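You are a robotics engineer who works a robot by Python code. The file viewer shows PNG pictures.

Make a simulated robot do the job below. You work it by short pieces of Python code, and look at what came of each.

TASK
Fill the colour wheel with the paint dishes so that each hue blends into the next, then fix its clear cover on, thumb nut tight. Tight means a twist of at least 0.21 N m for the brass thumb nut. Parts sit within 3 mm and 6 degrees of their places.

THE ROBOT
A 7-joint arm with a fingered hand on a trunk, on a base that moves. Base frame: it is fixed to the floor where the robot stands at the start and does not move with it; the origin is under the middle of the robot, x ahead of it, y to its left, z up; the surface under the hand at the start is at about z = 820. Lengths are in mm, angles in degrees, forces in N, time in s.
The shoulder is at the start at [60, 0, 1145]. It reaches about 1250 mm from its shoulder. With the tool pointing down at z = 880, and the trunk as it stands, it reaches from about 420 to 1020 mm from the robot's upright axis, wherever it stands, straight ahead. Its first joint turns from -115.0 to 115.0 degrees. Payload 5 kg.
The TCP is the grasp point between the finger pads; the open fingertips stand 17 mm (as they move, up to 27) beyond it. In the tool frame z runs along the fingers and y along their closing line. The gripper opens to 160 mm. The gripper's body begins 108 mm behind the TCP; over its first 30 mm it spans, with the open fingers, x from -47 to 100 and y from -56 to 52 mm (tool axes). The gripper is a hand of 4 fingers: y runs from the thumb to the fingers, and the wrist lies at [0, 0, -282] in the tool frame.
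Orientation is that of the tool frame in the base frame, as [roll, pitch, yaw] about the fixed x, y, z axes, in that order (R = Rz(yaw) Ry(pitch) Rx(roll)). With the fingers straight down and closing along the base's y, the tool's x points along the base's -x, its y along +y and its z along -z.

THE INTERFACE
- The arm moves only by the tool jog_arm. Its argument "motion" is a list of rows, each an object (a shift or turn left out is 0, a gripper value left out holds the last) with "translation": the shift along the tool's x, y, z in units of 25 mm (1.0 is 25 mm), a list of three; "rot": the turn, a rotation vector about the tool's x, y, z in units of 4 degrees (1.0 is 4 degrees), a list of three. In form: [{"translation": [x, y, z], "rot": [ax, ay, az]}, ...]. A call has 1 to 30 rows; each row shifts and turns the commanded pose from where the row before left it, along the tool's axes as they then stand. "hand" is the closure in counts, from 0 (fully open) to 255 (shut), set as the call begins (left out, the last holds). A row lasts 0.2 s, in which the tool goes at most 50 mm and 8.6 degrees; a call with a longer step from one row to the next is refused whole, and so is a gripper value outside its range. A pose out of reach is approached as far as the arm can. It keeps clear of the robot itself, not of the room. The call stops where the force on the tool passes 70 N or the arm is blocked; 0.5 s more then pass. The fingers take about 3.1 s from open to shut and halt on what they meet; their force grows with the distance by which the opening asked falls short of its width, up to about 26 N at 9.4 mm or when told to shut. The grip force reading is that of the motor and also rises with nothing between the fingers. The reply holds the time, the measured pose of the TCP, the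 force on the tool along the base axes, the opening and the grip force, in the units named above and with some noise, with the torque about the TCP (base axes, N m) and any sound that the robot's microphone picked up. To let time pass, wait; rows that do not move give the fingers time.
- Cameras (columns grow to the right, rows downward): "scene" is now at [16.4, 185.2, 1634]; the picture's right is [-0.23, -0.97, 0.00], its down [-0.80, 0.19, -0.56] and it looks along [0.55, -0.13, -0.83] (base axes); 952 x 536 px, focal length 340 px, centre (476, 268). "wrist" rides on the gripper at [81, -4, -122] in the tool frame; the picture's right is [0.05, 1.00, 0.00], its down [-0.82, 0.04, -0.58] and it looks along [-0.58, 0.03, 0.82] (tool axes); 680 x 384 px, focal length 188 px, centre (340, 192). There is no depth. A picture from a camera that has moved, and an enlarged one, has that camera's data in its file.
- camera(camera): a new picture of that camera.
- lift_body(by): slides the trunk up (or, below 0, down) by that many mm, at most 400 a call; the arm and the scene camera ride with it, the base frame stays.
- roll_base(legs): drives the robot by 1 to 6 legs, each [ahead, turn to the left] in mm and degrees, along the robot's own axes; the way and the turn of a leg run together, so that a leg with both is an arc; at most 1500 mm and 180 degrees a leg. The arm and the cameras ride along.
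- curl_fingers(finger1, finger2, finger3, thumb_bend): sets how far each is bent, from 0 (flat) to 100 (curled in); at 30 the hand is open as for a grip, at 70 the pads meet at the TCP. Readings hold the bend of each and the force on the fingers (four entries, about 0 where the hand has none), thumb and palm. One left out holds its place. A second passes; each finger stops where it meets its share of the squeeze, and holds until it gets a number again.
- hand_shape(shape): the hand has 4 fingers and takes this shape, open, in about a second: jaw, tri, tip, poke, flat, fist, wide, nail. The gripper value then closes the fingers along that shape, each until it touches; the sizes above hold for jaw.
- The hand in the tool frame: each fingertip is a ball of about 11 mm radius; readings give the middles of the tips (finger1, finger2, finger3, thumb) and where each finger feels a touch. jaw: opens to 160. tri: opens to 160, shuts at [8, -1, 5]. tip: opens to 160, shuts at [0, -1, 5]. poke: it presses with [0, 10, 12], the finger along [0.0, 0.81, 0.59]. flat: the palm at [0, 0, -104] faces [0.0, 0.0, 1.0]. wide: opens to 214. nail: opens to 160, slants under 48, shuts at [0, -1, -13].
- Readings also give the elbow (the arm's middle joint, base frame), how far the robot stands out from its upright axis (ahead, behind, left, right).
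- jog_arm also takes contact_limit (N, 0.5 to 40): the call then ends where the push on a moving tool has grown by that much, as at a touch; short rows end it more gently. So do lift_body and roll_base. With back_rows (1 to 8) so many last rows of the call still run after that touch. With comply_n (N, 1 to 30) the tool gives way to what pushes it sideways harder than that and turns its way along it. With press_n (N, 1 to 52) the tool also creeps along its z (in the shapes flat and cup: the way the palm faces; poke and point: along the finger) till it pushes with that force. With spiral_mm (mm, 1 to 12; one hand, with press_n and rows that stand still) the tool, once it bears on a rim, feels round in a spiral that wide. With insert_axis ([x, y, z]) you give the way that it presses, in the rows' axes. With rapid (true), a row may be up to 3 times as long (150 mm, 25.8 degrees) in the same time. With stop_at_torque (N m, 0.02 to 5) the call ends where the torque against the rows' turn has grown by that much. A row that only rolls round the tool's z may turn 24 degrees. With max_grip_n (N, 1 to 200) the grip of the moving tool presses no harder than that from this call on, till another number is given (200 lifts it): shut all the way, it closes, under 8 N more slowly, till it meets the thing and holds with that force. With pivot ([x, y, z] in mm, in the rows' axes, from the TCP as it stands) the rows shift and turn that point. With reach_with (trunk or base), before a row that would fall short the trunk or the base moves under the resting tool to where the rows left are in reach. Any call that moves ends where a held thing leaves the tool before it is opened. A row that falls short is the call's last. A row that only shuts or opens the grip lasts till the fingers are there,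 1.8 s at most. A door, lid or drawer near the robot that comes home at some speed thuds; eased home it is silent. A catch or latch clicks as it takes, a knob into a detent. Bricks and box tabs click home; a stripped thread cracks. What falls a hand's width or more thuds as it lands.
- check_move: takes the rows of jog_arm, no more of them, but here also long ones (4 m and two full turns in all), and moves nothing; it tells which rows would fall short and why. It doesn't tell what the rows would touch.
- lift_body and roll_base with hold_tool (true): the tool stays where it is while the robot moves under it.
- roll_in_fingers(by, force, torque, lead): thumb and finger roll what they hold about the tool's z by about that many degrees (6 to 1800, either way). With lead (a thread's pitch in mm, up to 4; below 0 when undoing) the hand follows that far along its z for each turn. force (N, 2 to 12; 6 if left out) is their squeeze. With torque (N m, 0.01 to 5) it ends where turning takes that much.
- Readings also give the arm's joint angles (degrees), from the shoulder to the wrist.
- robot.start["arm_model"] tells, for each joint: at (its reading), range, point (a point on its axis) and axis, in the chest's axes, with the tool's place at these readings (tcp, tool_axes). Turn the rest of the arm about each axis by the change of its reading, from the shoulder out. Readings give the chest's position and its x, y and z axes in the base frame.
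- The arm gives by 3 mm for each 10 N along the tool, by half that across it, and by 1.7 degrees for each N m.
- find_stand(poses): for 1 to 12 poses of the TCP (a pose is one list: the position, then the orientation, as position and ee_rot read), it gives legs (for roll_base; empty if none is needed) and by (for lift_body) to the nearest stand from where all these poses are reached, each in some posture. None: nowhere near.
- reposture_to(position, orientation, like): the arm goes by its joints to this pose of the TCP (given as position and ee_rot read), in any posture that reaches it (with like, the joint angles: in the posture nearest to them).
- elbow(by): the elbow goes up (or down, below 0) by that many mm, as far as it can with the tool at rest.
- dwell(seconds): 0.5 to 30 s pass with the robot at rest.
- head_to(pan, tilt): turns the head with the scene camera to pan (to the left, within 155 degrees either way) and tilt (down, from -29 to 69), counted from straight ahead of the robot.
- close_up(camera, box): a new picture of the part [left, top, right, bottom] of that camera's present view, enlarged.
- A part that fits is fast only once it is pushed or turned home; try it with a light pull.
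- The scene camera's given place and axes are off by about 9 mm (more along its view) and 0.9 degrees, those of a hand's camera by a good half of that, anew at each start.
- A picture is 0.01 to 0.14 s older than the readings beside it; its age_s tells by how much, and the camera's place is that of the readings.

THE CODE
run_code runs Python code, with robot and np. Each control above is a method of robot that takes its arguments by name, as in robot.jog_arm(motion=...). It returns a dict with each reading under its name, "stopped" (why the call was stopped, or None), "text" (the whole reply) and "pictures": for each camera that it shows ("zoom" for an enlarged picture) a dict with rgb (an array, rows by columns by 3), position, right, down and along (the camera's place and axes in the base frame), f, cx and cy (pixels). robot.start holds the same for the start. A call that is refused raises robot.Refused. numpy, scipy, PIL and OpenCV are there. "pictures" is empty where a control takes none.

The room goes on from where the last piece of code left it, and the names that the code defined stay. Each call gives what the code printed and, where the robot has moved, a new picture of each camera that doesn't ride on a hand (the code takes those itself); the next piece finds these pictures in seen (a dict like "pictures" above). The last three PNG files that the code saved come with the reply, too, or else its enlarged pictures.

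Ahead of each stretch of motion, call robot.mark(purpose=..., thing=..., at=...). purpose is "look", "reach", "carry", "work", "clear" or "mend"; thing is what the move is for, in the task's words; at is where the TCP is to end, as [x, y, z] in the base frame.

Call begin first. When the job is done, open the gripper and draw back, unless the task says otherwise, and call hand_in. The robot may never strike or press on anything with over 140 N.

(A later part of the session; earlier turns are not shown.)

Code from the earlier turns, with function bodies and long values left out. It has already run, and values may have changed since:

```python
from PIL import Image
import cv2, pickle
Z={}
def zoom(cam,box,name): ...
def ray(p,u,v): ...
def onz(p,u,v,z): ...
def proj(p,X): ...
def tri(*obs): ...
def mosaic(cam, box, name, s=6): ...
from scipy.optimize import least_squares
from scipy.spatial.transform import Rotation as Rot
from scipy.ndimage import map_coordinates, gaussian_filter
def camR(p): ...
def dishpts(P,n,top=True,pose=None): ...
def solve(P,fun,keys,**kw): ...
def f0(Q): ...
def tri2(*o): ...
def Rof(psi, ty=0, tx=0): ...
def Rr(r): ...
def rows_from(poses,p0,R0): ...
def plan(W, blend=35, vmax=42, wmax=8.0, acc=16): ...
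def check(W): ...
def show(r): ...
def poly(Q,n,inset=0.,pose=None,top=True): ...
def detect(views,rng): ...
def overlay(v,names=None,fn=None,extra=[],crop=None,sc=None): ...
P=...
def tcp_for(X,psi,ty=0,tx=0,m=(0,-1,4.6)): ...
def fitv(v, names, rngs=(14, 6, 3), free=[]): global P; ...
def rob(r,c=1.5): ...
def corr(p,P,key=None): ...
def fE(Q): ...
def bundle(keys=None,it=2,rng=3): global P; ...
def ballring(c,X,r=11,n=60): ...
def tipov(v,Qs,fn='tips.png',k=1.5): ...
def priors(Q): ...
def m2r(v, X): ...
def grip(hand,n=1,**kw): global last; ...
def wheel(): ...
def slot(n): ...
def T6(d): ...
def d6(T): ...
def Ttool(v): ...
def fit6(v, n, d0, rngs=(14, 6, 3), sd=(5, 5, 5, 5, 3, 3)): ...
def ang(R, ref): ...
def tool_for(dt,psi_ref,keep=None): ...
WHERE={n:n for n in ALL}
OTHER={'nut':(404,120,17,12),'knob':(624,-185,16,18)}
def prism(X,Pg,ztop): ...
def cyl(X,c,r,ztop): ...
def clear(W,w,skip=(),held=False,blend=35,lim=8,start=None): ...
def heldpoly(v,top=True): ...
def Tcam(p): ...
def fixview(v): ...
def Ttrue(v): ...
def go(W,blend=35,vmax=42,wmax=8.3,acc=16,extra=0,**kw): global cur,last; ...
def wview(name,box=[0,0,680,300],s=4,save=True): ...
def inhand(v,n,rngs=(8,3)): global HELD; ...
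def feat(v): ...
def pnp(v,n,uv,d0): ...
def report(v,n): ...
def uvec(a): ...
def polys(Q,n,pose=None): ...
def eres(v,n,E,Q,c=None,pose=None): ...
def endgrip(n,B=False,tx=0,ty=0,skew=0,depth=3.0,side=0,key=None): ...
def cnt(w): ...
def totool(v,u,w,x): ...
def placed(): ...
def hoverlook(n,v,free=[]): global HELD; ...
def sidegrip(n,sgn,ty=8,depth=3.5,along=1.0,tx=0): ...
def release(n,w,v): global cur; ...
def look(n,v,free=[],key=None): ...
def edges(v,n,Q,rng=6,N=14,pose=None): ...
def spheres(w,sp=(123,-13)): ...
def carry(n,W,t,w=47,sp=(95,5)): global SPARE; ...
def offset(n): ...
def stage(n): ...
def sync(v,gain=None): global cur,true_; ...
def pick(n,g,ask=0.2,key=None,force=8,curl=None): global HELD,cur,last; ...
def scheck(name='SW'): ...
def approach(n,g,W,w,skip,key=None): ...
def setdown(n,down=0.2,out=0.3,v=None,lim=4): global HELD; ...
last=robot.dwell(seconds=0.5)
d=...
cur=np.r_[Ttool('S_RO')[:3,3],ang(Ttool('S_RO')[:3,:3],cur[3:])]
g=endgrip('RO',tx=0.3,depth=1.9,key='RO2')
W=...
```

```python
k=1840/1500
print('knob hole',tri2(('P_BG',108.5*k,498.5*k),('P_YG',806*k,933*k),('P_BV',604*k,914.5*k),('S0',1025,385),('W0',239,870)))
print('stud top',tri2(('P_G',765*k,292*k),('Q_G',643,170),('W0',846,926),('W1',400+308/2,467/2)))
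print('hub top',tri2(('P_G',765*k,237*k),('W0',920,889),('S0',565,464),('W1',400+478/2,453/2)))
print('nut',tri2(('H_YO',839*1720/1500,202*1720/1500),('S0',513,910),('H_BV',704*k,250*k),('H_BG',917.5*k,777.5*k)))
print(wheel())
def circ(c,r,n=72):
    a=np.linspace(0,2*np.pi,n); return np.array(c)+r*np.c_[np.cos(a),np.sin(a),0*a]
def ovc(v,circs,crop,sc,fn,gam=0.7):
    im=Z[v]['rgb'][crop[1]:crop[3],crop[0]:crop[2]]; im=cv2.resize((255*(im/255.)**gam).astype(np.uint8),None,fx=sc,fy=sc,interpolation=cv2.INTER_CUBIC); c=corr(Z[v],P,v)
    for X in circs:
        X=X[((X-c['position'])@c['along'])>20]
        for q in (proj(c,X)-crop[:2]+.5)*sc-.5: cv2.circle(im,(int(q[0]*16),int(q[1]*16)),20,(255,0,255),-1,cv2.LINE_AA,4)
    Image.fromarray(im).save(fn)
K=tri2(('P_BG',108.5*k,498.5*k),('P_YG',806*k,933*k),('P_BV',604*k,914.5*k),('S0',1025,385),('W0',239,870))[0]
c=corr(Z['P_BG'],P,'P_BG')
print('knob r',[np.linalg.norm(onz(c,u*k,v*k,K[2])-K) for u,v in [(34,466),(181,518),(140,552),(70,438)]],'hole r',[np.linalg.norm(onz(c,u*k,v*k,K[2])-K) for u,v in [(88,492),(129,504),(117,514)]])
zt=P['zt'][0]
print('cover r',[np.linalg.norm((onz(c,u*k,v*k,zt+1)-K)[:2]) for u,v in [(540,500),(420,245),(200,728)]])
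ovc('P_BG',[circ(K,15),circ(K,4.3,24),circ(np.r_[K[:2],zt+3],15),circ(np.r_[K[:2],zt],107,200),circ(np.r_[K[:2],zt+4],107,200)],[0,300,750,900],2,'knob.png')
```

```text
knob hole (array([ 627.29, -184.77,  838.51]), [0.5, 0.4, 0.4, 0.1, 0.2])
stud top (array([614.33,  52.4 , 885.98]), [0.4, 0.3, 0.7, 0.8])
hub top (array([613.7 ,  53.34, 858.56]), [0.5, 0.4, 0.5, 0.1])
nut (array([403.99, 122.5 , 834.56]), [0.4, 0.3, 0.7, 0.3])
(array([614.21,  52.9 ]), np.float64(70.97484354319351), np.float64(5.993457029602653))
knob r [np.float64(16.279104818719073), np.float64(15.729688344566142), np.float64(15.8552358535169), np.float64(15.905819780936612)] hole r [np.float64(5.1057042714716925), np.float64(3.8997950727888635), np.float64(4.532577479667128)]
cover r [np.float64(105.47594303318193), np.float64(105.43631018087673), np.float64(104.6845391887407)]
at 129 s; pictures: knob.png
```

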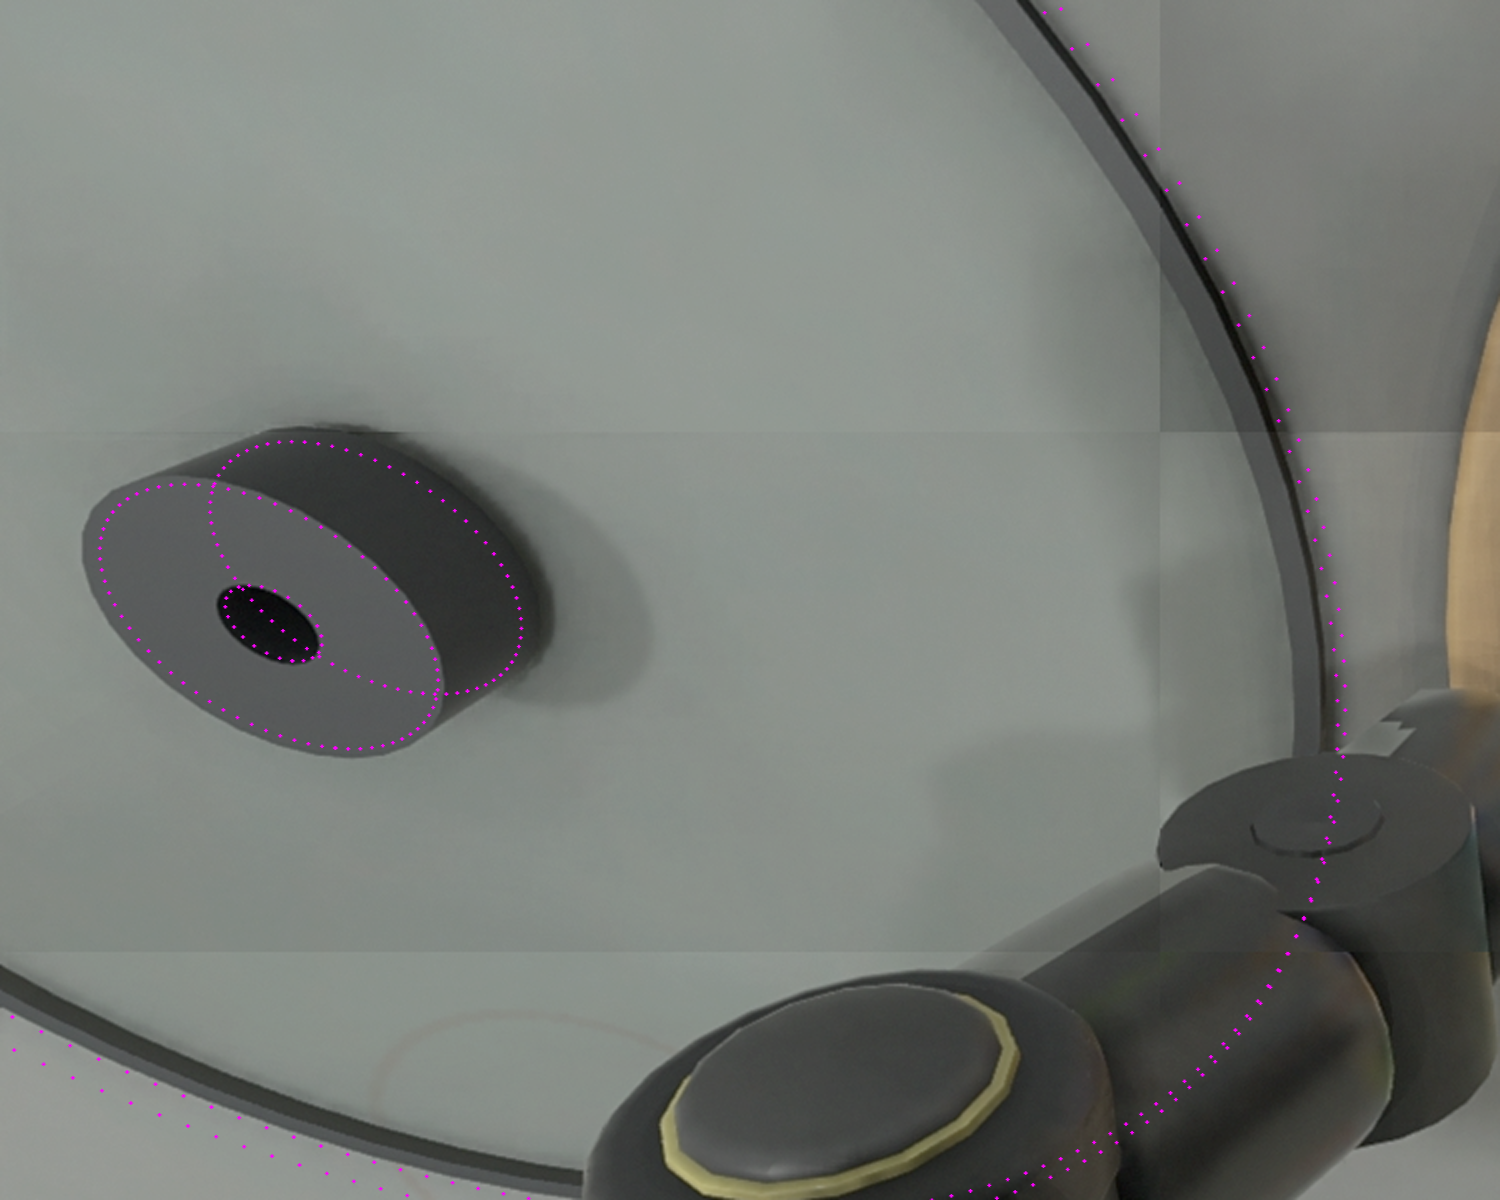

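```python
release('RO',53.5,'Q_RO')
OTHER['knob']=(627.3,-184.8,16,16.7); OTHER['cover']=(627.3,-184.8,105,3.5)
g=tcp_for(np.r_[K[:2],P['zt'][0]+3+18.0-5.2],96,0,0,m=(0.2,-1.2,5.2)); print(g)
W=[cur+[0,0,58,0,0,0],[618,-70,922,96,0,0],np.r_[g[:2],900,g[3:]],g+[0,0,26,0,0,0]]
b=clear(W+[g],50,skip=['RO'])
if all(v[0]>1 or v[1]<0.06 or v[1]>0.97 for v in b.values()):
    robot.mark(purpose='reach',thing='clear cover',at=g[:3].tolist())
    go(W); wview('H_C',[60,0,620,290],s=4,save=False); fitv('H_C',list(WHERE.values()),(12,5,3)); sync('H_C'); overlay('H_C',extra=[circ(K,16),circ(K,4.5)])
    scheck('SW2')
```

```text
sync [606.38 124.   862.41  96.15   0.35   0.41] diff [ 0.64 -0.14  1.05 -0.02  0.14  0.01]
t 130.1 stop None pos [606.2, 123.6, 861.9] rot [-179.7, 0.5, -174.0] F [-0.6, -0.7, 0.1] T [0.06, 0.02, 0.01] w 52.9 grip 0.0
  tips [-0.4, 37.0, 6.9] [-0.1, -39.1, 3.8] ff [0.0, 0.0, 0.1, 0.0, 0.1, 0.0] q [2.2, 35.1, 18.3, 119.7, -23.6, 28.2, -62.2] chest 1145.2
  > mean force: [-0.19, -0.16, -0.52]
  > joints allow a turn about the tool's z of: [310.0, -150.0]
[ 627.37 -183.55  843.01   96.      0.      0.  ]
clear {('f2', 'wheel'): (7.7, 0.0), ('th', 'stud'): (3.5, 0.0), ('th', 'O'): (7.6, 0.0), ('th', 'R'): (6.6, 0.0), ('spare', 'BG'): (6.0, 1.0), ('f2', 'cover'): (0.0, 1.0), ('th', 'cover'): (1.5, 1.0), ('spare', 'wheel'): (5.4, 1.0)}
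rows 12 err [-0.97 -0.85 -0.71] [-0.19 -0.12  0.2 ]
t 132.9 stop None pos [626.4, -184.4, 868.3] rot [-179.8, 0.1, -173.8] F [-0.7, 0.2, 0.3] T [0.01, 0.01, 0.02] w 51.5 grip 0.0
  tips [-0.4, 37.0, 6.9] [-0.1, -38.7, 5.3] ff [0.0, 0.0, 0.1, 0.1, 0.2, 0.1] q [33.6, 37.1, 19.6, 114.2, -22.6, 32.1, -94.6] chest 1145.2
  > joints allow a turn about the tool's z of: [340.0, -110.0]
H_C (1160, 2240, 3) 16 pose sd [0. 0. 0.] 0.0
took 15.9
H_C edges {'BG*': 19, 'BV*': 31, 'YO*': 36, 'O*': 26, 'B': 45} med 0.38 out 0.01 v [0.94 0.37 0.57 0.16 0.18 0.18] [0.21 0.2  0.32 0.05 0.05 0.03]
sync [ 627.5  -183.3   869.34   96.43   -0.04    0.01] diff [ 0.14  0.25  0.33  0.43 -0.04  0.01]
SW2 (510, 600, 3) 1 pose sd [0. 0. 0.] 0.0
RV [ 0.46  0.61 -0.34] 122 rms 0.28
BG [-0.3  -0.12 -0.1 ] 111 rms 0.28
BV [-0.21 -0.35 -0.09] 102 rms 0.12
YO [0.21 0.42 0.05] 111 rms 0.15
O [ 0.12 -0.54  0.09] 111 rms 0.29
RO [ 0.07 -0.36 -0.15] 102 rms 0.16
G [ 0.59 -0.17  0.03] 111 rms 0.31
V [0.58 0.53 0.11] 102 rms 0.31
YG [ 0.43 -0.33 -0.04] 91 rms 0.12
R [-0.07  0.19 -0.01] 102 rms 0.18
Y [-0.14 -0.23  0.04] 111 rms 0.15
B [0.29 0.04 0.04] 102 rms 0.22
at 133 s; pictures: scene, ov.png, sw.png
```

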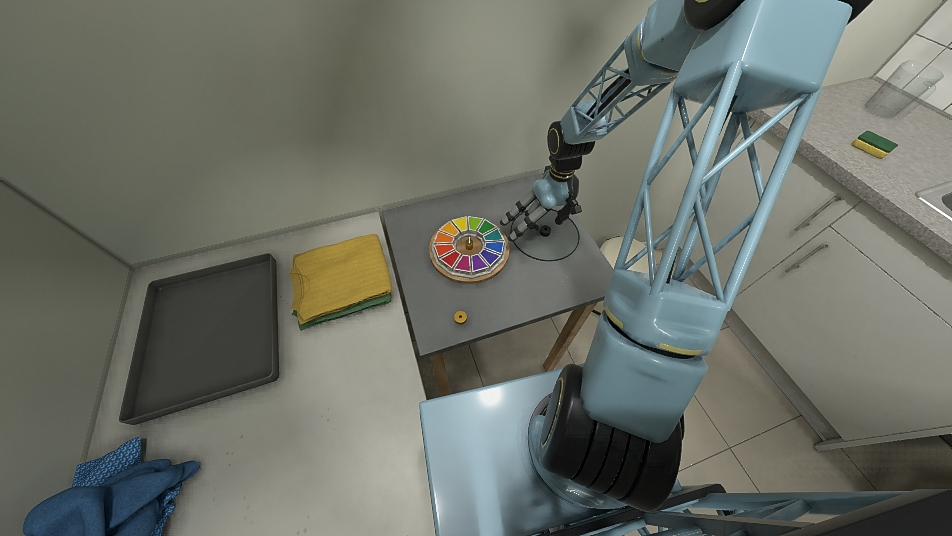

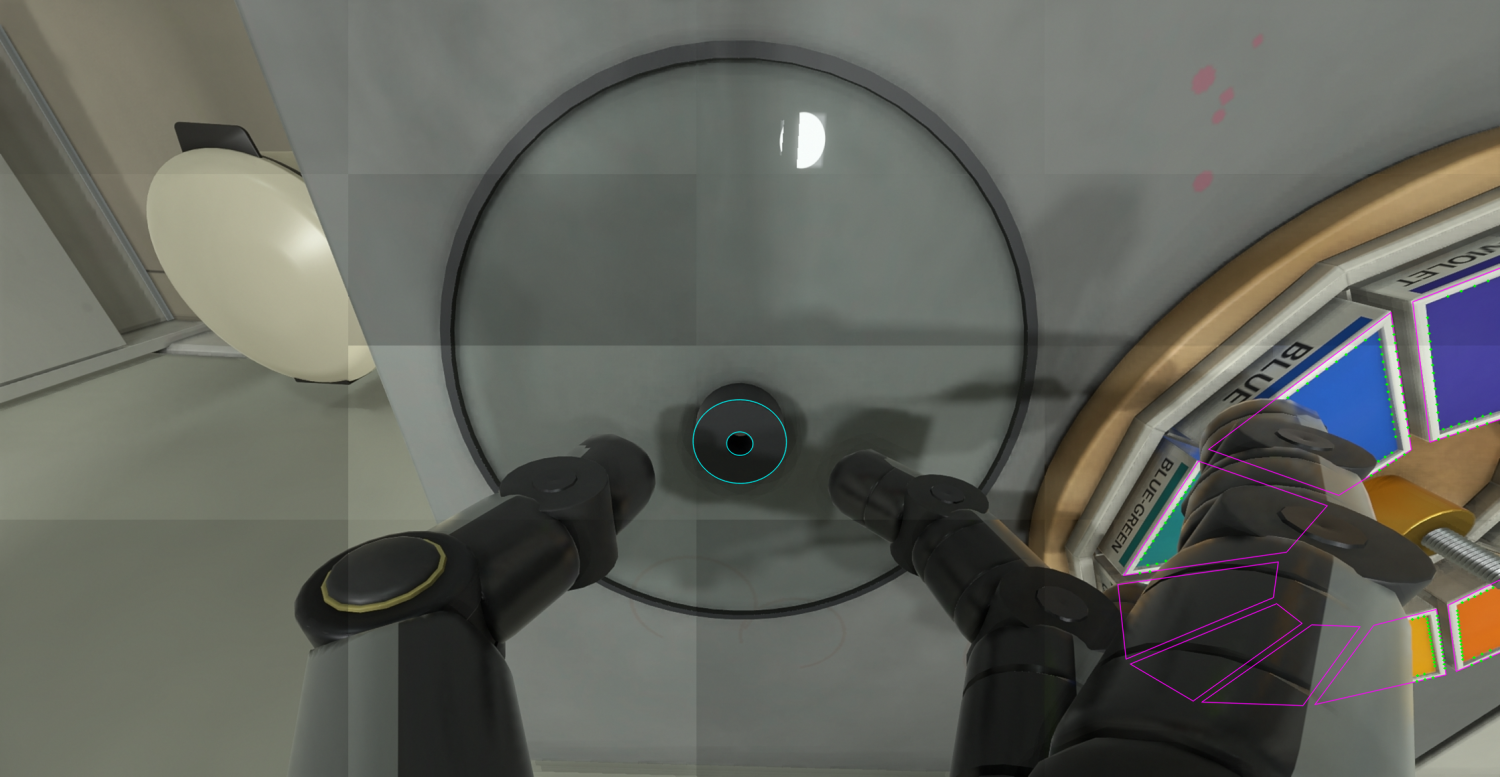

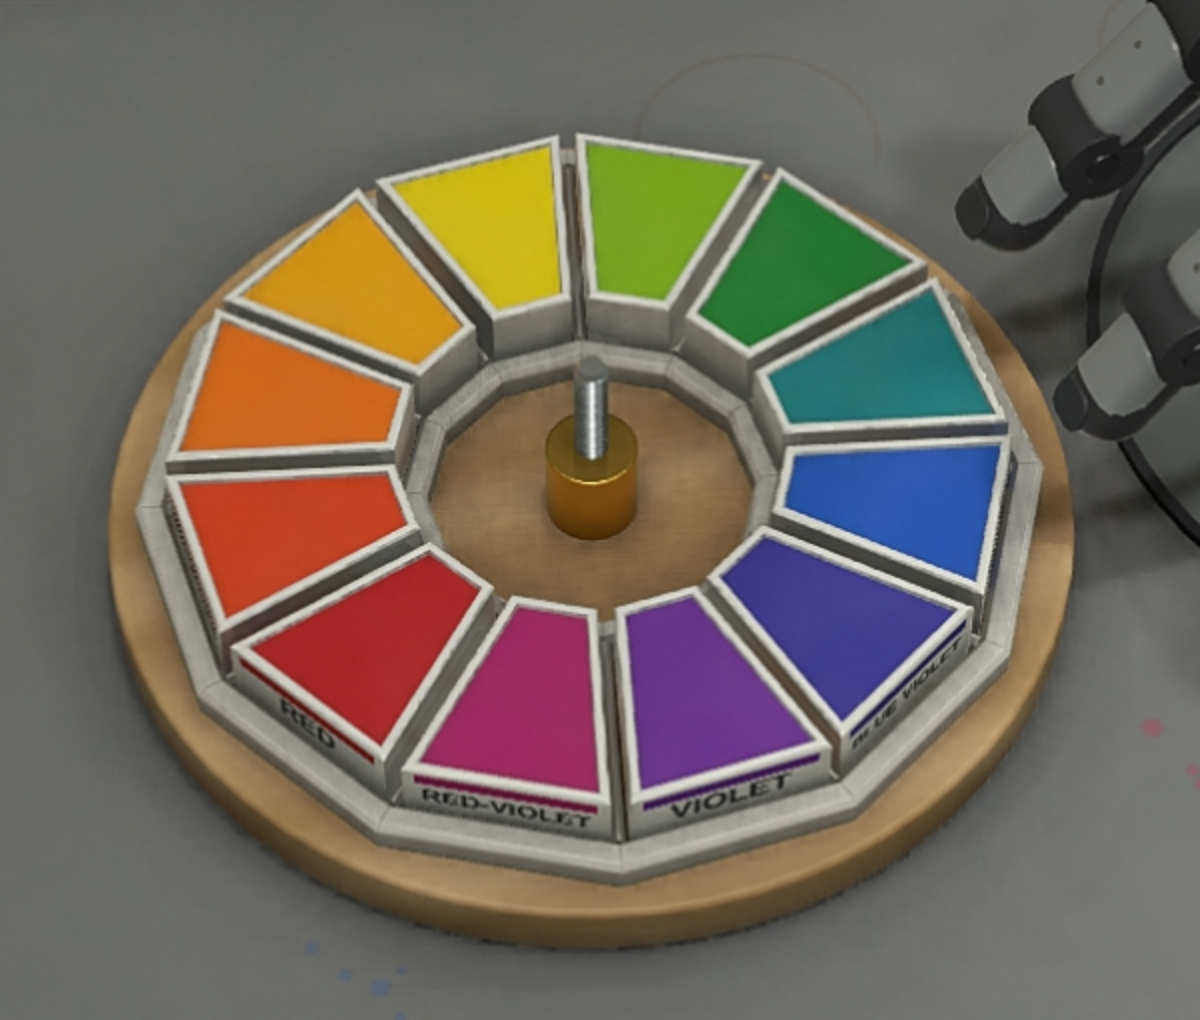

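```python
def gray(v):
    p=Z[v]
    if 'lg' not in p: p['lg']=gaussian_filter(np.log(p['rgb'].mean(2)+12.),1.0)*60
    return p['lg']
def cpts(pose,r,dz,a):
    R=Rot.from_rotvec(np.radians([pose[3],pose[4],0])).as_matrix()
    return np.c_[r*np.cos(a),r*np.sin(a),dz+0*a]@R.T+pose[:3]
def cedges(v,c,pose,r,dz,pol,rng,n=90,thr=2.0,im=None,arc=None):
    im=gray(v) if im is None else im; out=[]
    for a in np.linspace(0,2*np.pi,n,endpoint=False):
        if arc is not None and not arc(a): continue
        X=cpts(pose,r,dz,np.array([a,a+.01]))
        if ((X-c['position'])@c['along']).min()<20: continue
        q,q2=proj(c,X); t=(q2-q)/np.linalg.norm(q2-q); m=np.array([t[1],-t[0]])
        if m@(proj(c,cpts(pose,r*1.02,dz,np.array([a])))[0]-q)<0: m=-m
        o=np.arange(-rng-2,rng+2.01,.25); pts=q+o[:,None]*m
        if pts.min()<3 or pts[:,0].max()>im.shape[1]-4 or pts[:,1].max()>im.shape[0]-4: continue
        pr=np.mean([map_coordinates(im,(pts+t*e)[:,::-1].T,order=1) for e in(-1,0,1)],0); g=np.gradient(pr,.25); g=np.abs(g) if pol==0 else g*pol
        gi=g.copy();gi[:8]=0;gi[-8:]=0;i=gi.argmax()
        if gi[i]<thr or i<=8 or i>=len(o)-9: continue
        w=np.clip(g[i-6:i+7]-g[i]*.5,0,None); out.append(q+m*(w@o[i-6:i+7])/w.sum())
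    return np.array(out).reshape(-1,2)
def cres(c,pose,r,dz,E):
    if not len(E): return np.zeros(0)
    R=Rot.from_rotvec(np.radians([pose[3],pose[4],0])).as_matrix(); n=R[:,2]; C0=pose[:3]+n*dz
    D=c['along']+np.outer((E[:,0]-c['cx'])/c['f'],c['right'])+np.outer((E[:,1]-c['cy'])/c['f'],c['down'])
    X=c['position']+D*(((C0-c['position'])@n)/(D@n))[:,None]; L=(X-C0)@R; a=np.arctan2(L[:,1],L[:,0])
    q=proj(c,cpts(pose,r,dz,a)); t=proj(c,cpts(pose,r,dz,a+.001))-q; t/=np.linalg.norm(t,axis=1)[:,None]; d=E-q
    return d[:,0]*t[:,1]-d[:,1]*t[:,0]
# pose = knob-top centre + tilt ; geometry: (r,dz,polarity outward)
CG={'hole':[4.5,0,1],'knob':[16,0,0],'rim':[105,-13.2,1],'rimin':[101.3,-13.2,-1]}
def cfit(views,pose,G,freeg=False,rngs=(8,4,2.5),sd=(5,5,5,3,3),show_=None,cams=None):
    pose=np.array(pose,float); p0=pose.copy(); names=list(G); g=np.array([G[n][:2] for n in names],float); g0=g.copy()
    cams=cams or [corr(Z[v],P,v) for v in views]
    for rng in rngs:
        E=[[cedges(v,c,pose,*g[i],G[n][2],rng if g[i,0]>10 else min(rng,8),n=40 if g[i,0]<10 else 120,thr=1.3) for i,n in enumerate(names)] for v,c in zip(views,cams)]
        def f(x):
            gg=x[5:].reshape(-1,2) if freeg else g
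            r=[rob(cres(c,x[:5],*gg[i],e[i])/.7,1.2) for c,e in zip(cams,E) for i in range(len(names))]
            return np.concatenate(r+[(x[:5]-p0)/np.array(sd)]+([((gg-g0)/np.where(g0==0,.01,2)).ravel()] if freeg else []))
        s=least_squares(f,np.r_[pose,g.ravel()] if freeg else pose); pose=s.x[:5]
        if freeg: g=s.x[5:].reshape(-1,2)
    print('cfit',pose,'sd',np.sqrt(np.diag(np.linalg.inv(s.jac.T@s.jac)))[:5],{n:[(len(e[i]),round(float(np.median(np.abs(cres(c,pose,*g[i],e[i])))),2)) for c,e in zip(cams,E) if len(e[i])] for i,n in enumerate(names)})
    if freeg:
        for i,n in enumerate(names): G[n][:2]=g[i].tolist()
        print(G)
    if show_:
        v=views[0];im=(255*(Z[v]['rgb']/255.)**.7).astype(np.uint8)
        for i in range(len(names)):
            cv2.polylines(im,[(proj(cams[0],cpts(pose,*g[i],np.linspace(0,2*np.pi,200)))*16).astype(np.int32)],True,(255,0,255),1,cv2.LINE_AA,4)
            for q in E[0][i]: cv2.circle(im,(int(q[0]*16),int(q[1]*16)),20,(0,255,0),-1,cv2.LINE_AA,4)
        Image.fromarray(im[show_[1]:show_[3],show_[0]:show_[2]]).save('cov.png')
    return pose
CP=cfit(['H_C','P_BG','P_YG','P_BV','H_V','S1'],np.r_[K,0,0],CG,freeg=True,rngs=(4,3,2),sd=(3,3,3,.05,.05),show_=[600,0,1620,1000])
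CP1=cfit(['H_C'],CP,CG,rngs=(3,2),sd=(3,3,3,.05,.05))
```

```text
cfit [ 627.53 -184.86  838.62   -0.26   -0.29] sd [0.02 0.02 0.03 0.02 0.02] {'hole': [(34, 0.83), (35, 1.16), (33, 0.61), (40, 0.37), (40, 0.26)], 'knob': [(107, 0.64), (108, 0.95), (64, 0.99), (115, 0.59), (80, 0.49)], 'rim': [(65, 0.6), (30, 0.44), (52, 0.69), (46, 0.42), (9, 1.17), (83, 0.19)], 'rimin': [(1, 0.12), (28, 0.19), (52, 0.43), (37, 0.42), (7, 0.97), (56, 0.19)]}
{'hole': [4.3288302956787525, 0.0016082244456244019, 1], 'knob': [15.900629486708944, -0.0014323156754950956, 0], 'rim': [104.70047765065502, -17.69730711020928, 1], 'rimin': [101.01354616013609, -15.744864440991657, -1]}
cfit [ 627.61 -184.83  838.92   -0.2    -0.34] sd [0.02 0.02 0.04 0.03 0.03] {'hole': [(36, 0.49)], 'knob': [(104, 0.21)], 'rim': [(82, 0.29)], 'rimin': [(11, 1.67)]}
at 133 s; pictures: cov.png
```

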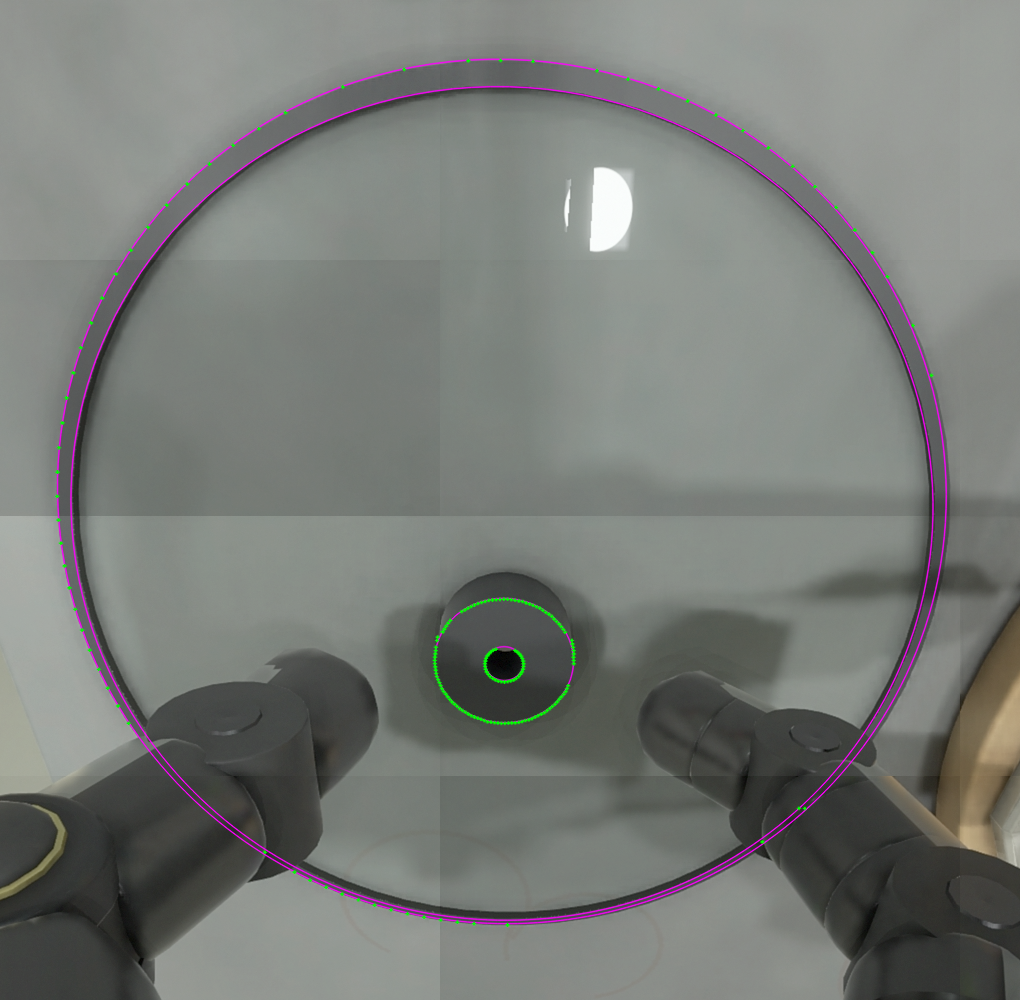

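```python
c=corr(Z['H_C'],P,'H_C')
E=cedges('H_C',c,np.r_[CP1[:3],CP1[3:]],*CG['rim'],3,n=120,thr=1.3)
for z in (822,824,825.5,827):
    X=np.array([onz(c,*q,z) for q in E])[:,:2]; s=least_squares(lambda x:np.linalg.norm(X-x[:2],axis=1)-x[2],[627,-185,104],loss='cauchy',f_scale=.2); print(z,s.x,np.median(np.abs(s.fun)))
CG={'hole':[4.35,0,1],'knob':[15.9,0,0],'rim':[102.6,-13.8,1]}
CP=cfit(['H_C','P_BG','P_YG','P_BV','H_V','S1'],np.r_[CP1[:3],0,0],CG,freeg=True,rngs=(5,3,2),sd=(3,3,3,.005,.005))
CP1=cfit(['H_C'],CP,CG,rngs=(3,2),sd=(3,3,3,1,1),show_=[600,0,1620,1000])
```

```text
822 [ 627.73 -184.79  104.56] 0.04335444766340402
824 [ 626.79 -184.9   103.34] 0.0428648474201907
825.5 [ 626.08 -184.99  102.43] 0.04249716056277464
827 [ 625.37 -185.07  101.51] 0.04212907384460607
cfit [ 627.54 -184.83  838.57    0.      0.  ] sd [0.02 0.02 0.02 0.   0.  ] {'hole': [(35, 0.87), (32, 1.24), (37, 0.67), (40, 0.23), (40, 0.23)], 'knob': [(108, 0.68), (94, 1.01), (68, 1.06), (116, 0.52), (80, 0.41)], 'rim': [(102, 0.2), (20, 1.16), (21, 0.75), (18, 0.53), (17, 1.05), (53, 0.35)]}
{'hole': [4.307850980945581, 0.0018990714118872116, 1], 'knob': [15.912815192630932, -0.0018459145639206575, 0], 'rim': [104.28373871168046, -16.096619059590488, 1]}
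cfit [ 627.7  -184.83  838.72    0.03    0.18] sd [0.02 0.02 0.03 0.03 0.03] {'hole': [(36, 0.66)], 'knob': [(105, 0.14)], 'rim': [(103, 0.16)]}
at 133 s; pictures: cov.png
```

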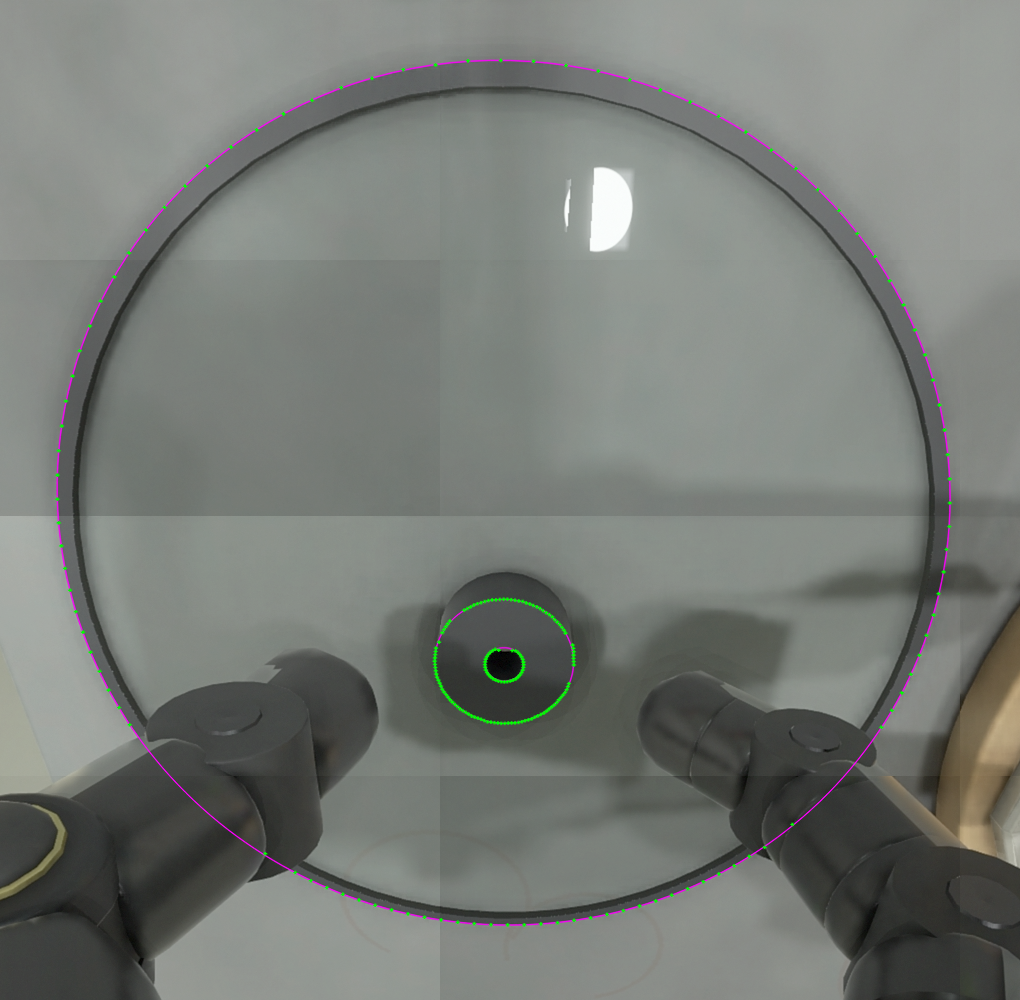

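```python
k=1840/1500;k2=2240/1500
print(tri2(('S1',846,603),('P_G',242*k,380*k),('P_BG',588*k,121*k),('H_C',1203*k2,181*k2),('H_YG',910*k,143*k),('W0',467,555)))
print(tri2(('S1',888,632),('P_G',146*k,376*k),('H_C',1203*k2,79*k2),('H_YG',908*k,269*k),('W0',359,473)))
print(tri2(('S1',460,733),('W0',1091,474),('P_RO',825*k,67*k),('H_BV',314*k,298*k),('H_RV',1241*k,134*k)))
print(tri2(('S1',568,784),('W0',867,302),('H_YG',151*k,64*k),('H_BV',387*k,57*k)))
```

```text
(array([532.38, -65.11, 819.93]), [0.3, 0.2, 0.2, 0.4, 1.1, 0.3])
(array([512.38, -79.87, 819.88]), [0.6, 0.1, 0.3, 0.8, 0.3])
(array([502.27, 126.72, 819.66]), [0.4, 0.4, 0.2, 0.9, 0.3])
(array([466.11,  84.47, 818.83]), [0.5, 0.5, 0.5, 0.6])
at 133 s; pictures: none, as the robot has not moved
```

```python
g=tcp_for(np.r_[CP1[:2],835.6],96,0,0,m=(0.1,-0.8,5.2)); print(g-cur)
go([np.r_[g[:2],g[2]+0.55*(cur[2]-g[2]),g[3:]],g],blend=8,acc=7,contact_limit=5)
if not last['stopped']:
    grip(255,max_grip_n=14); print(last['fingertips'])
    wview('G_C',[150,0,520,270],s=4,save=False)
    CPg=cfit(['G_C'],CP1,CG,rngs=(12,6,3,2),show_=[0,0,1480,1080])
    def T5(p):
        T=np.eye(4);T[:3,:3]=Rot.from_rotvec(np.radians([p[3],p[4],0])).as_matrix();T[:3,3]=p[:3];return T
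    HC=np.linalg.inv(Ttool('G_C'))@T5(CPg); print('in tool',HC[:3,3],HC[:3,2])
```

```text
[  0.24  -0.66 -28.46  -0.32   0.03  -0.01]
rows 4 err [-0.71 -0.37  0.9 ] [-0.19 -0.12 -0.3 ]
t 135.0 stop stopped in row 4: the force on the tool changed by as much as was asked; the commanded pose now lies on the row's line, as far along as the tool got pos [627.0, -184.4, 841.7] rot [-179.8, 0.1, -174.3] F [-0.2, -0.3, 0.7] T [0.06, 0.01, 0.03] w 52.3 grip 0.0
  tips [-0.1, 36.9, 5.5] [-0.1, -38.7, 5.3] ff [0.0, 0.6, 0.1, 0.0, 0.1, 0.0] q [32.5, 39.6, 18.0, 114.2, -23.8, 29.6, -93.2] chest 1145.2
  > touch: [-, [2.4, 35.6, 19.4], -, -]
  > joints allow a turn about the tool's z of: [340.0, -110.0]
  > stopped in row 4: the force on the tool changed by as much as was asked; the commanded pose now lies on the row's line, as far along as the tool got
at 135 s; pictures: scene
```

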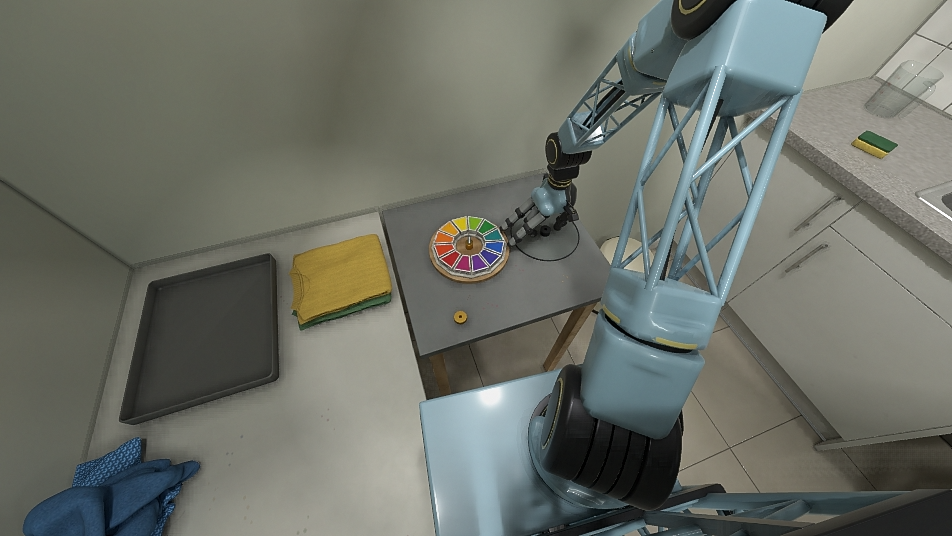

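```python
grip(255,max_grip_n=14); print(last['fingertips'])
wview('G_C',[150,0,520,270],s=4,save=False)
CPg=cfit(['G_C'],CP1,CG,rngs=(12,6,3,2),show_=[0,0,1480,1080])
def T5(p):
    T=np.eye(4);T[:3,:3]=Rot.from_rotvec(np.radians([p[3],p[4],0])).as_matrix();T[:3,3]=p[:3];return T
HC=np.linalg.inv(Ttool('G_C'))@T5(CPg); print('in tool',HC[:3,3],np.degrees(HC[:2,2]))
```

```text
t 135.7 stop None pos [627.0, -184.3, 841.6] rot [-179.8, 0.2, -174.3] F [0.8, 0.0, 0.3] T [0.0, 0.01, 0.0] w 40.8 grip 0.0
  tips [-0.4, 30.7, 6.2] [-0.2, -32.0, 4.7] ff [0.0, 0.3, 0.0, 0.0, 0.0, 0.0] q [32.5, 39.6, 18.0, 114.2, -23.8, 29.6, -93.2] chest 1145.2
  > mean force: [0.16, -0.33, 0.59]
  > joints allow a turn about the tool's z of: [340.0, -110.0]
[[30.6, 123.9, -14.5], [-0.4, 30.7, 6.2], [-29.2, 124.1, -14.9], [-0.2, -32.0, 4.7]]
G_C (1080, 1480, 3) 9 pose sd [0. 0. 0.] 7e-05
took 9.7
cfit [ 627.43 -184.31  838.1    -0.02   -0.07] sd [0.02 0.02 0.02 0.02 0.02] {'hole': [(40, 0.87)], 'knob': [(115, 0.17)], 'rim': [(102, 0.17)]}
in tool [-0.42 -0.52  3.36] [-0.15 -0.18]
at 136 s; pictures: scene, cov.png
```

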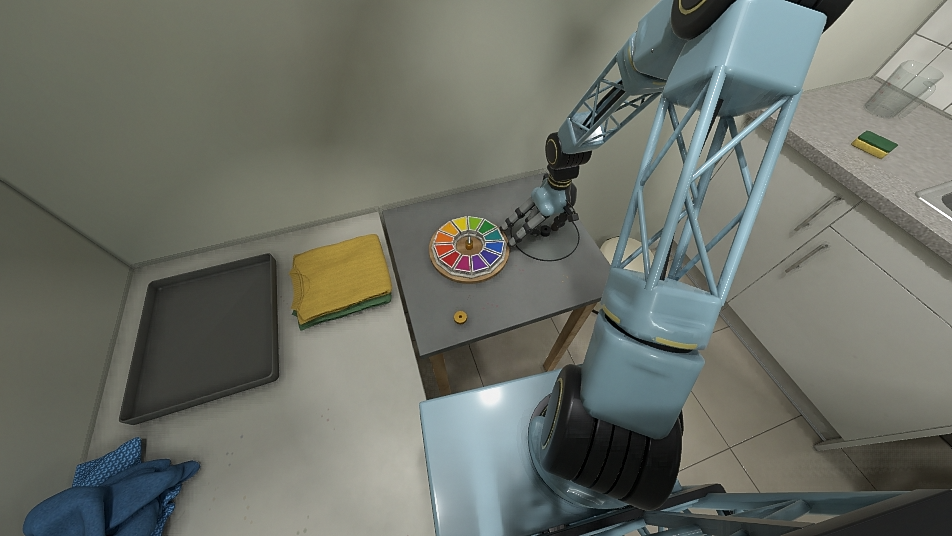

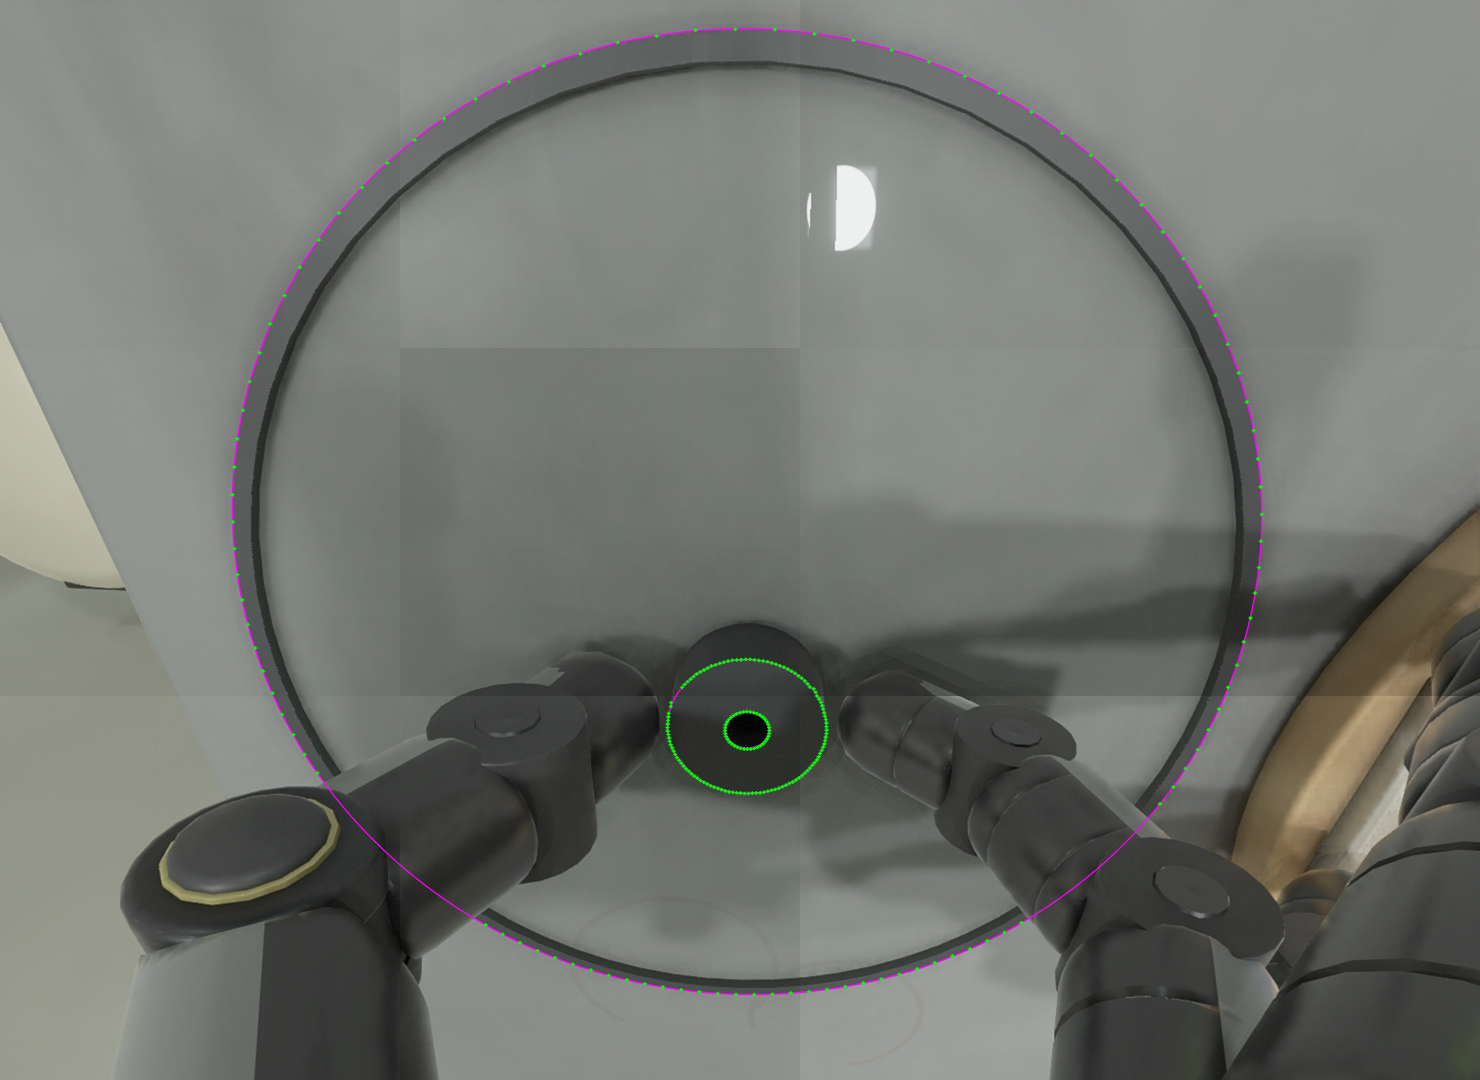

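```python
grip(255,n=4); print(last['fingertips'])
wview('G_C',[150,0,520,270],s=4,save=False)
CPg=cfit(['G_C'],CPg,CG,rngs=(8,4,2),show_=[0,0,1480,1080])
HC=np.linalg.inv(Ttool('G_C'))@T5(CPg); print('in tool',HC[:3,3],np.degrees(HC[:2,2]))
```

```text
t 137.3 stop None pos [627.0, -184.4, 841.2] rot [-179.7, 0.2, -174.3] F [-0.2, -0.5, -0.3] T [-0.02, 0.0, -0.01] w 29.0 grip 14.1
  tips [-0.5, 23.1, 6.0] [-0.1, -26.0, 4.8] ff [0.1, 11.4, 0.0, 0.1, 12.1, 0.0] q [32.4, 39.6, 17.9, 114.2, -23.8, 29.5, -93.1] chest 1145.2
  > mean force: [-0.01, 0.04, 0.32]
  > touch: [-, [-0.3, 16.7, 6.9], -, [-1.4, -17.0, 4.2]]
  > joints allow a turn about the tool's z of: [340.0, -110.0]
[[29.4, 104.3, -0.3], [-0.5, 23.1, 6.0], [-29.9, 107.2, -1.2], [-0.1, -26.0, 4.8]]
G_C (1080, 1480, 3) 9 pose sd [0. 0. 0.] 0.0
took 8.5
cfit [ 627.53 -184.34  838.01   -0.07   -0.07] sd [0.02 0.02 0.02 0.02 0.02] {'hole': [(40, 0.86)], 'knob': [(108, 0.18)], 'rim': [(104, 0.16)]}
in tool [-0.53 -0.45  3.09] [-0.15 -0.2 ]
at 137 s; pictures: scene, cov.png
```

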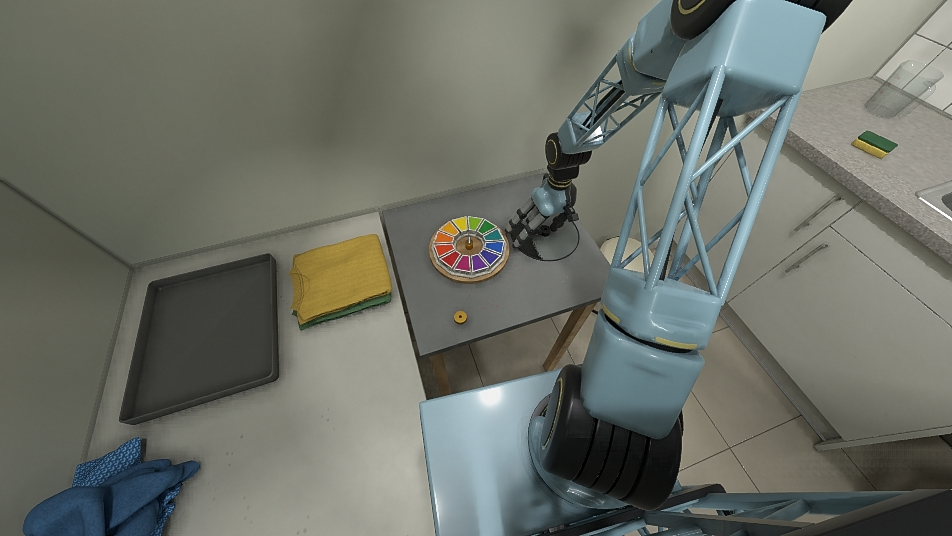

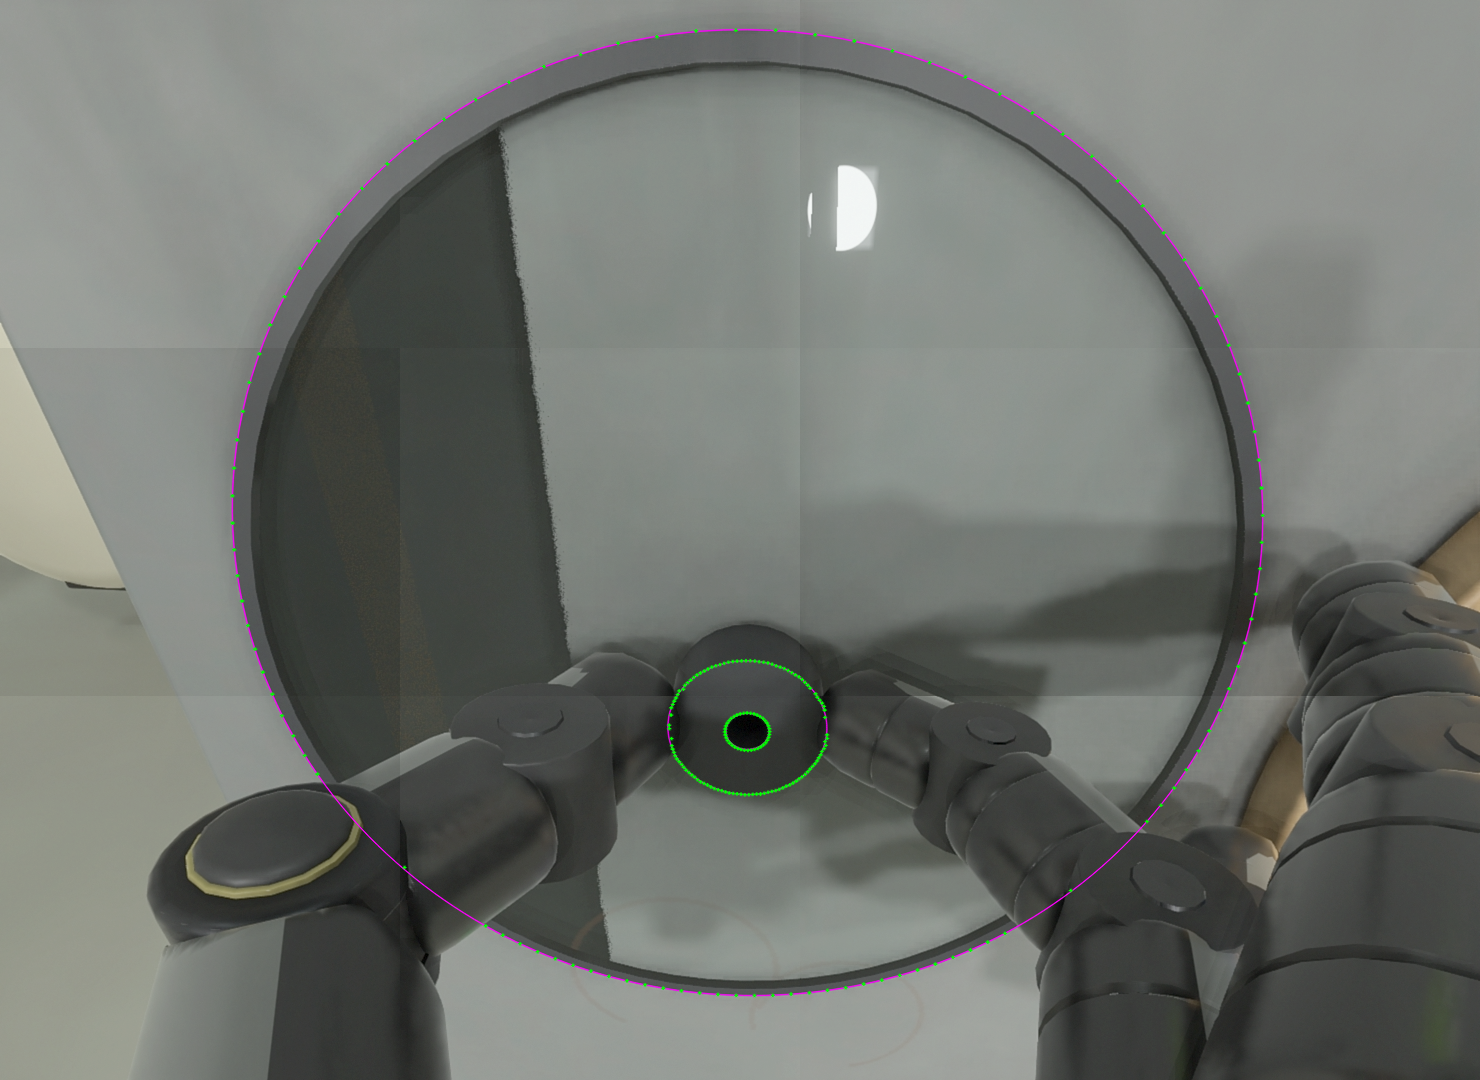

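```python
C=wheel()[0]; STUD=np.r_[C,886.0]; CH=18.6
cur=(cur+np.r_[Ttool('G_C')[:3,3],ang(Ttool('G_C')[:3,:3],cur[3:])])/2
def ctool(ztop,ref,level=True):
    n=-HC[:3,2] if HC[2,2]<0 else HC[:3,2]   # cover's down axis in the tool
    a=least_squares(lambda a:(Rof(ref[3],*a)@n)[:2],ref[4:]).x if level else ref[4:]
    R=Rof(ref[3],*a); return np.r_[np.r_[C,ztop]-R@HC[:3,3],ref[3],a]
t=ctool(886+CH+5,cur); print(t)
robot.mark(purpose='carry',thing='clear cover',at=(t[:3]-[0,0,32.4]).tolist())
go([cur+[0,0,72,0,0,0],np.r_[621,-70,936,t[3:]],t+[0,0,18,0,0,0],t],acc=11,vmax=36,blend=30); print(last['fingertips'])
def coverlook(v,crop=[0,0,1480,1080]):
    global HC
    wview(v,[150,0,520,270],s=4,save=False)
    T=Ttool(v)@HC; n=T[:3,2]; p0=np.r_[T[:3,3],np.degrees(-n[1]),np.degrees(n[0])]
    Q=dict(P);Q.pop('v_'+v,None)
    p=cfit([v],p0,CG,rngs=(14,6,3,2),show_=crop,cams=[corr(Z[v],Q)]); HC=np.linalg.inv(Ttool(v))@T5(p); print('in tool',HC[:3,3],np.degrees(HC[:2,2]))
    fitv(v,list(WHERE.values()),(10,4,3)); sync(v)
    T=Ttrue(v)@HC; b=T[:3,3]-CH*T[:3,2]; print('knob top',T[:3,3],'hole bottom - stud top',b-STUD,'tilt',np.degrees(T[:2,2]))
    overlay(v)
coverlook('P_C')
```

```text
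[613.63  53.3  912.69  95.72   0.15   0.2 ]
rows 12 err [ 0.57 -0.    0.91] [ 0.48  0.3  -0.12]
t 140.2 stop None pos [614.2, 53.3, 913.6] rot [179.7, -0.1, -174.4] F [0.8, -0.1, -2.2] T [0.05, 0.0, -0.02] w 28.9 grip 14.2
  tips [-0.5, 23.1, 6.0] [-0.1, -26.0, 4.8] ff [0.0, 11.5, 0.0, 0.1, 11.8, 0.1] q [13.6, 30.4, 22.8, 119.4, -20.2, 34.0, -72.3] chest 1145.2
  > touch: [-, [-0.8, 15.5, 6.4], -, [-1.2, -17.2, 4.2]]
  > joints allow a turn about the tool's z of: [320.0, -140.0]
[[30.0, 99.6, 2.9], [-0.5, 23.1, 6.0], [-30.0, 94.9, 4.0], [-0.1, -26.0, 4.8]]
P_C (1080, 1480, 3) 9 pose sd [0. 0. 0.] 0.0
took 9.8
cfit [615.43  52.63 911.07   0.39   0.18] sd [0.02 0.02 0.02 0.02 0.03] {'hole': [(40, 0.67)], 'knob': [(71, 0.12)], 'rim': [(99, 0.15)]}
in tool [-0.73 -0.45  3.19] [-0.1  -0.17]
P_C edges {'RV*': 86, 'BG*': 78, 'BV*': 69, 'YO*': 52, 'O*': 12, 'RO*': 78, 'G*': 16, 'V*': 85, 'YG*': 37, 'R': 78, 'Y': 52, 'B': 78} med 0.39 out 0.01 v [-0.02  0.39  0.47 -0.13  0.12  0.  ] [0.09 0.11 0.05 0.03 0.03 0.01]
sync [614.38  53.09 914.54  95.67  -0.18  -0.12] diff [ 0.76 -0.21  1.85 -0.05 -0.33 -0.32]
knob top [615.15  52.72 911.35] hole bottom - stud top [ 0.84 -0.1   6.75] tilt [ 0.3  -0.26]
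at 140 s; pictures: scene, cov.png, ov.png
```

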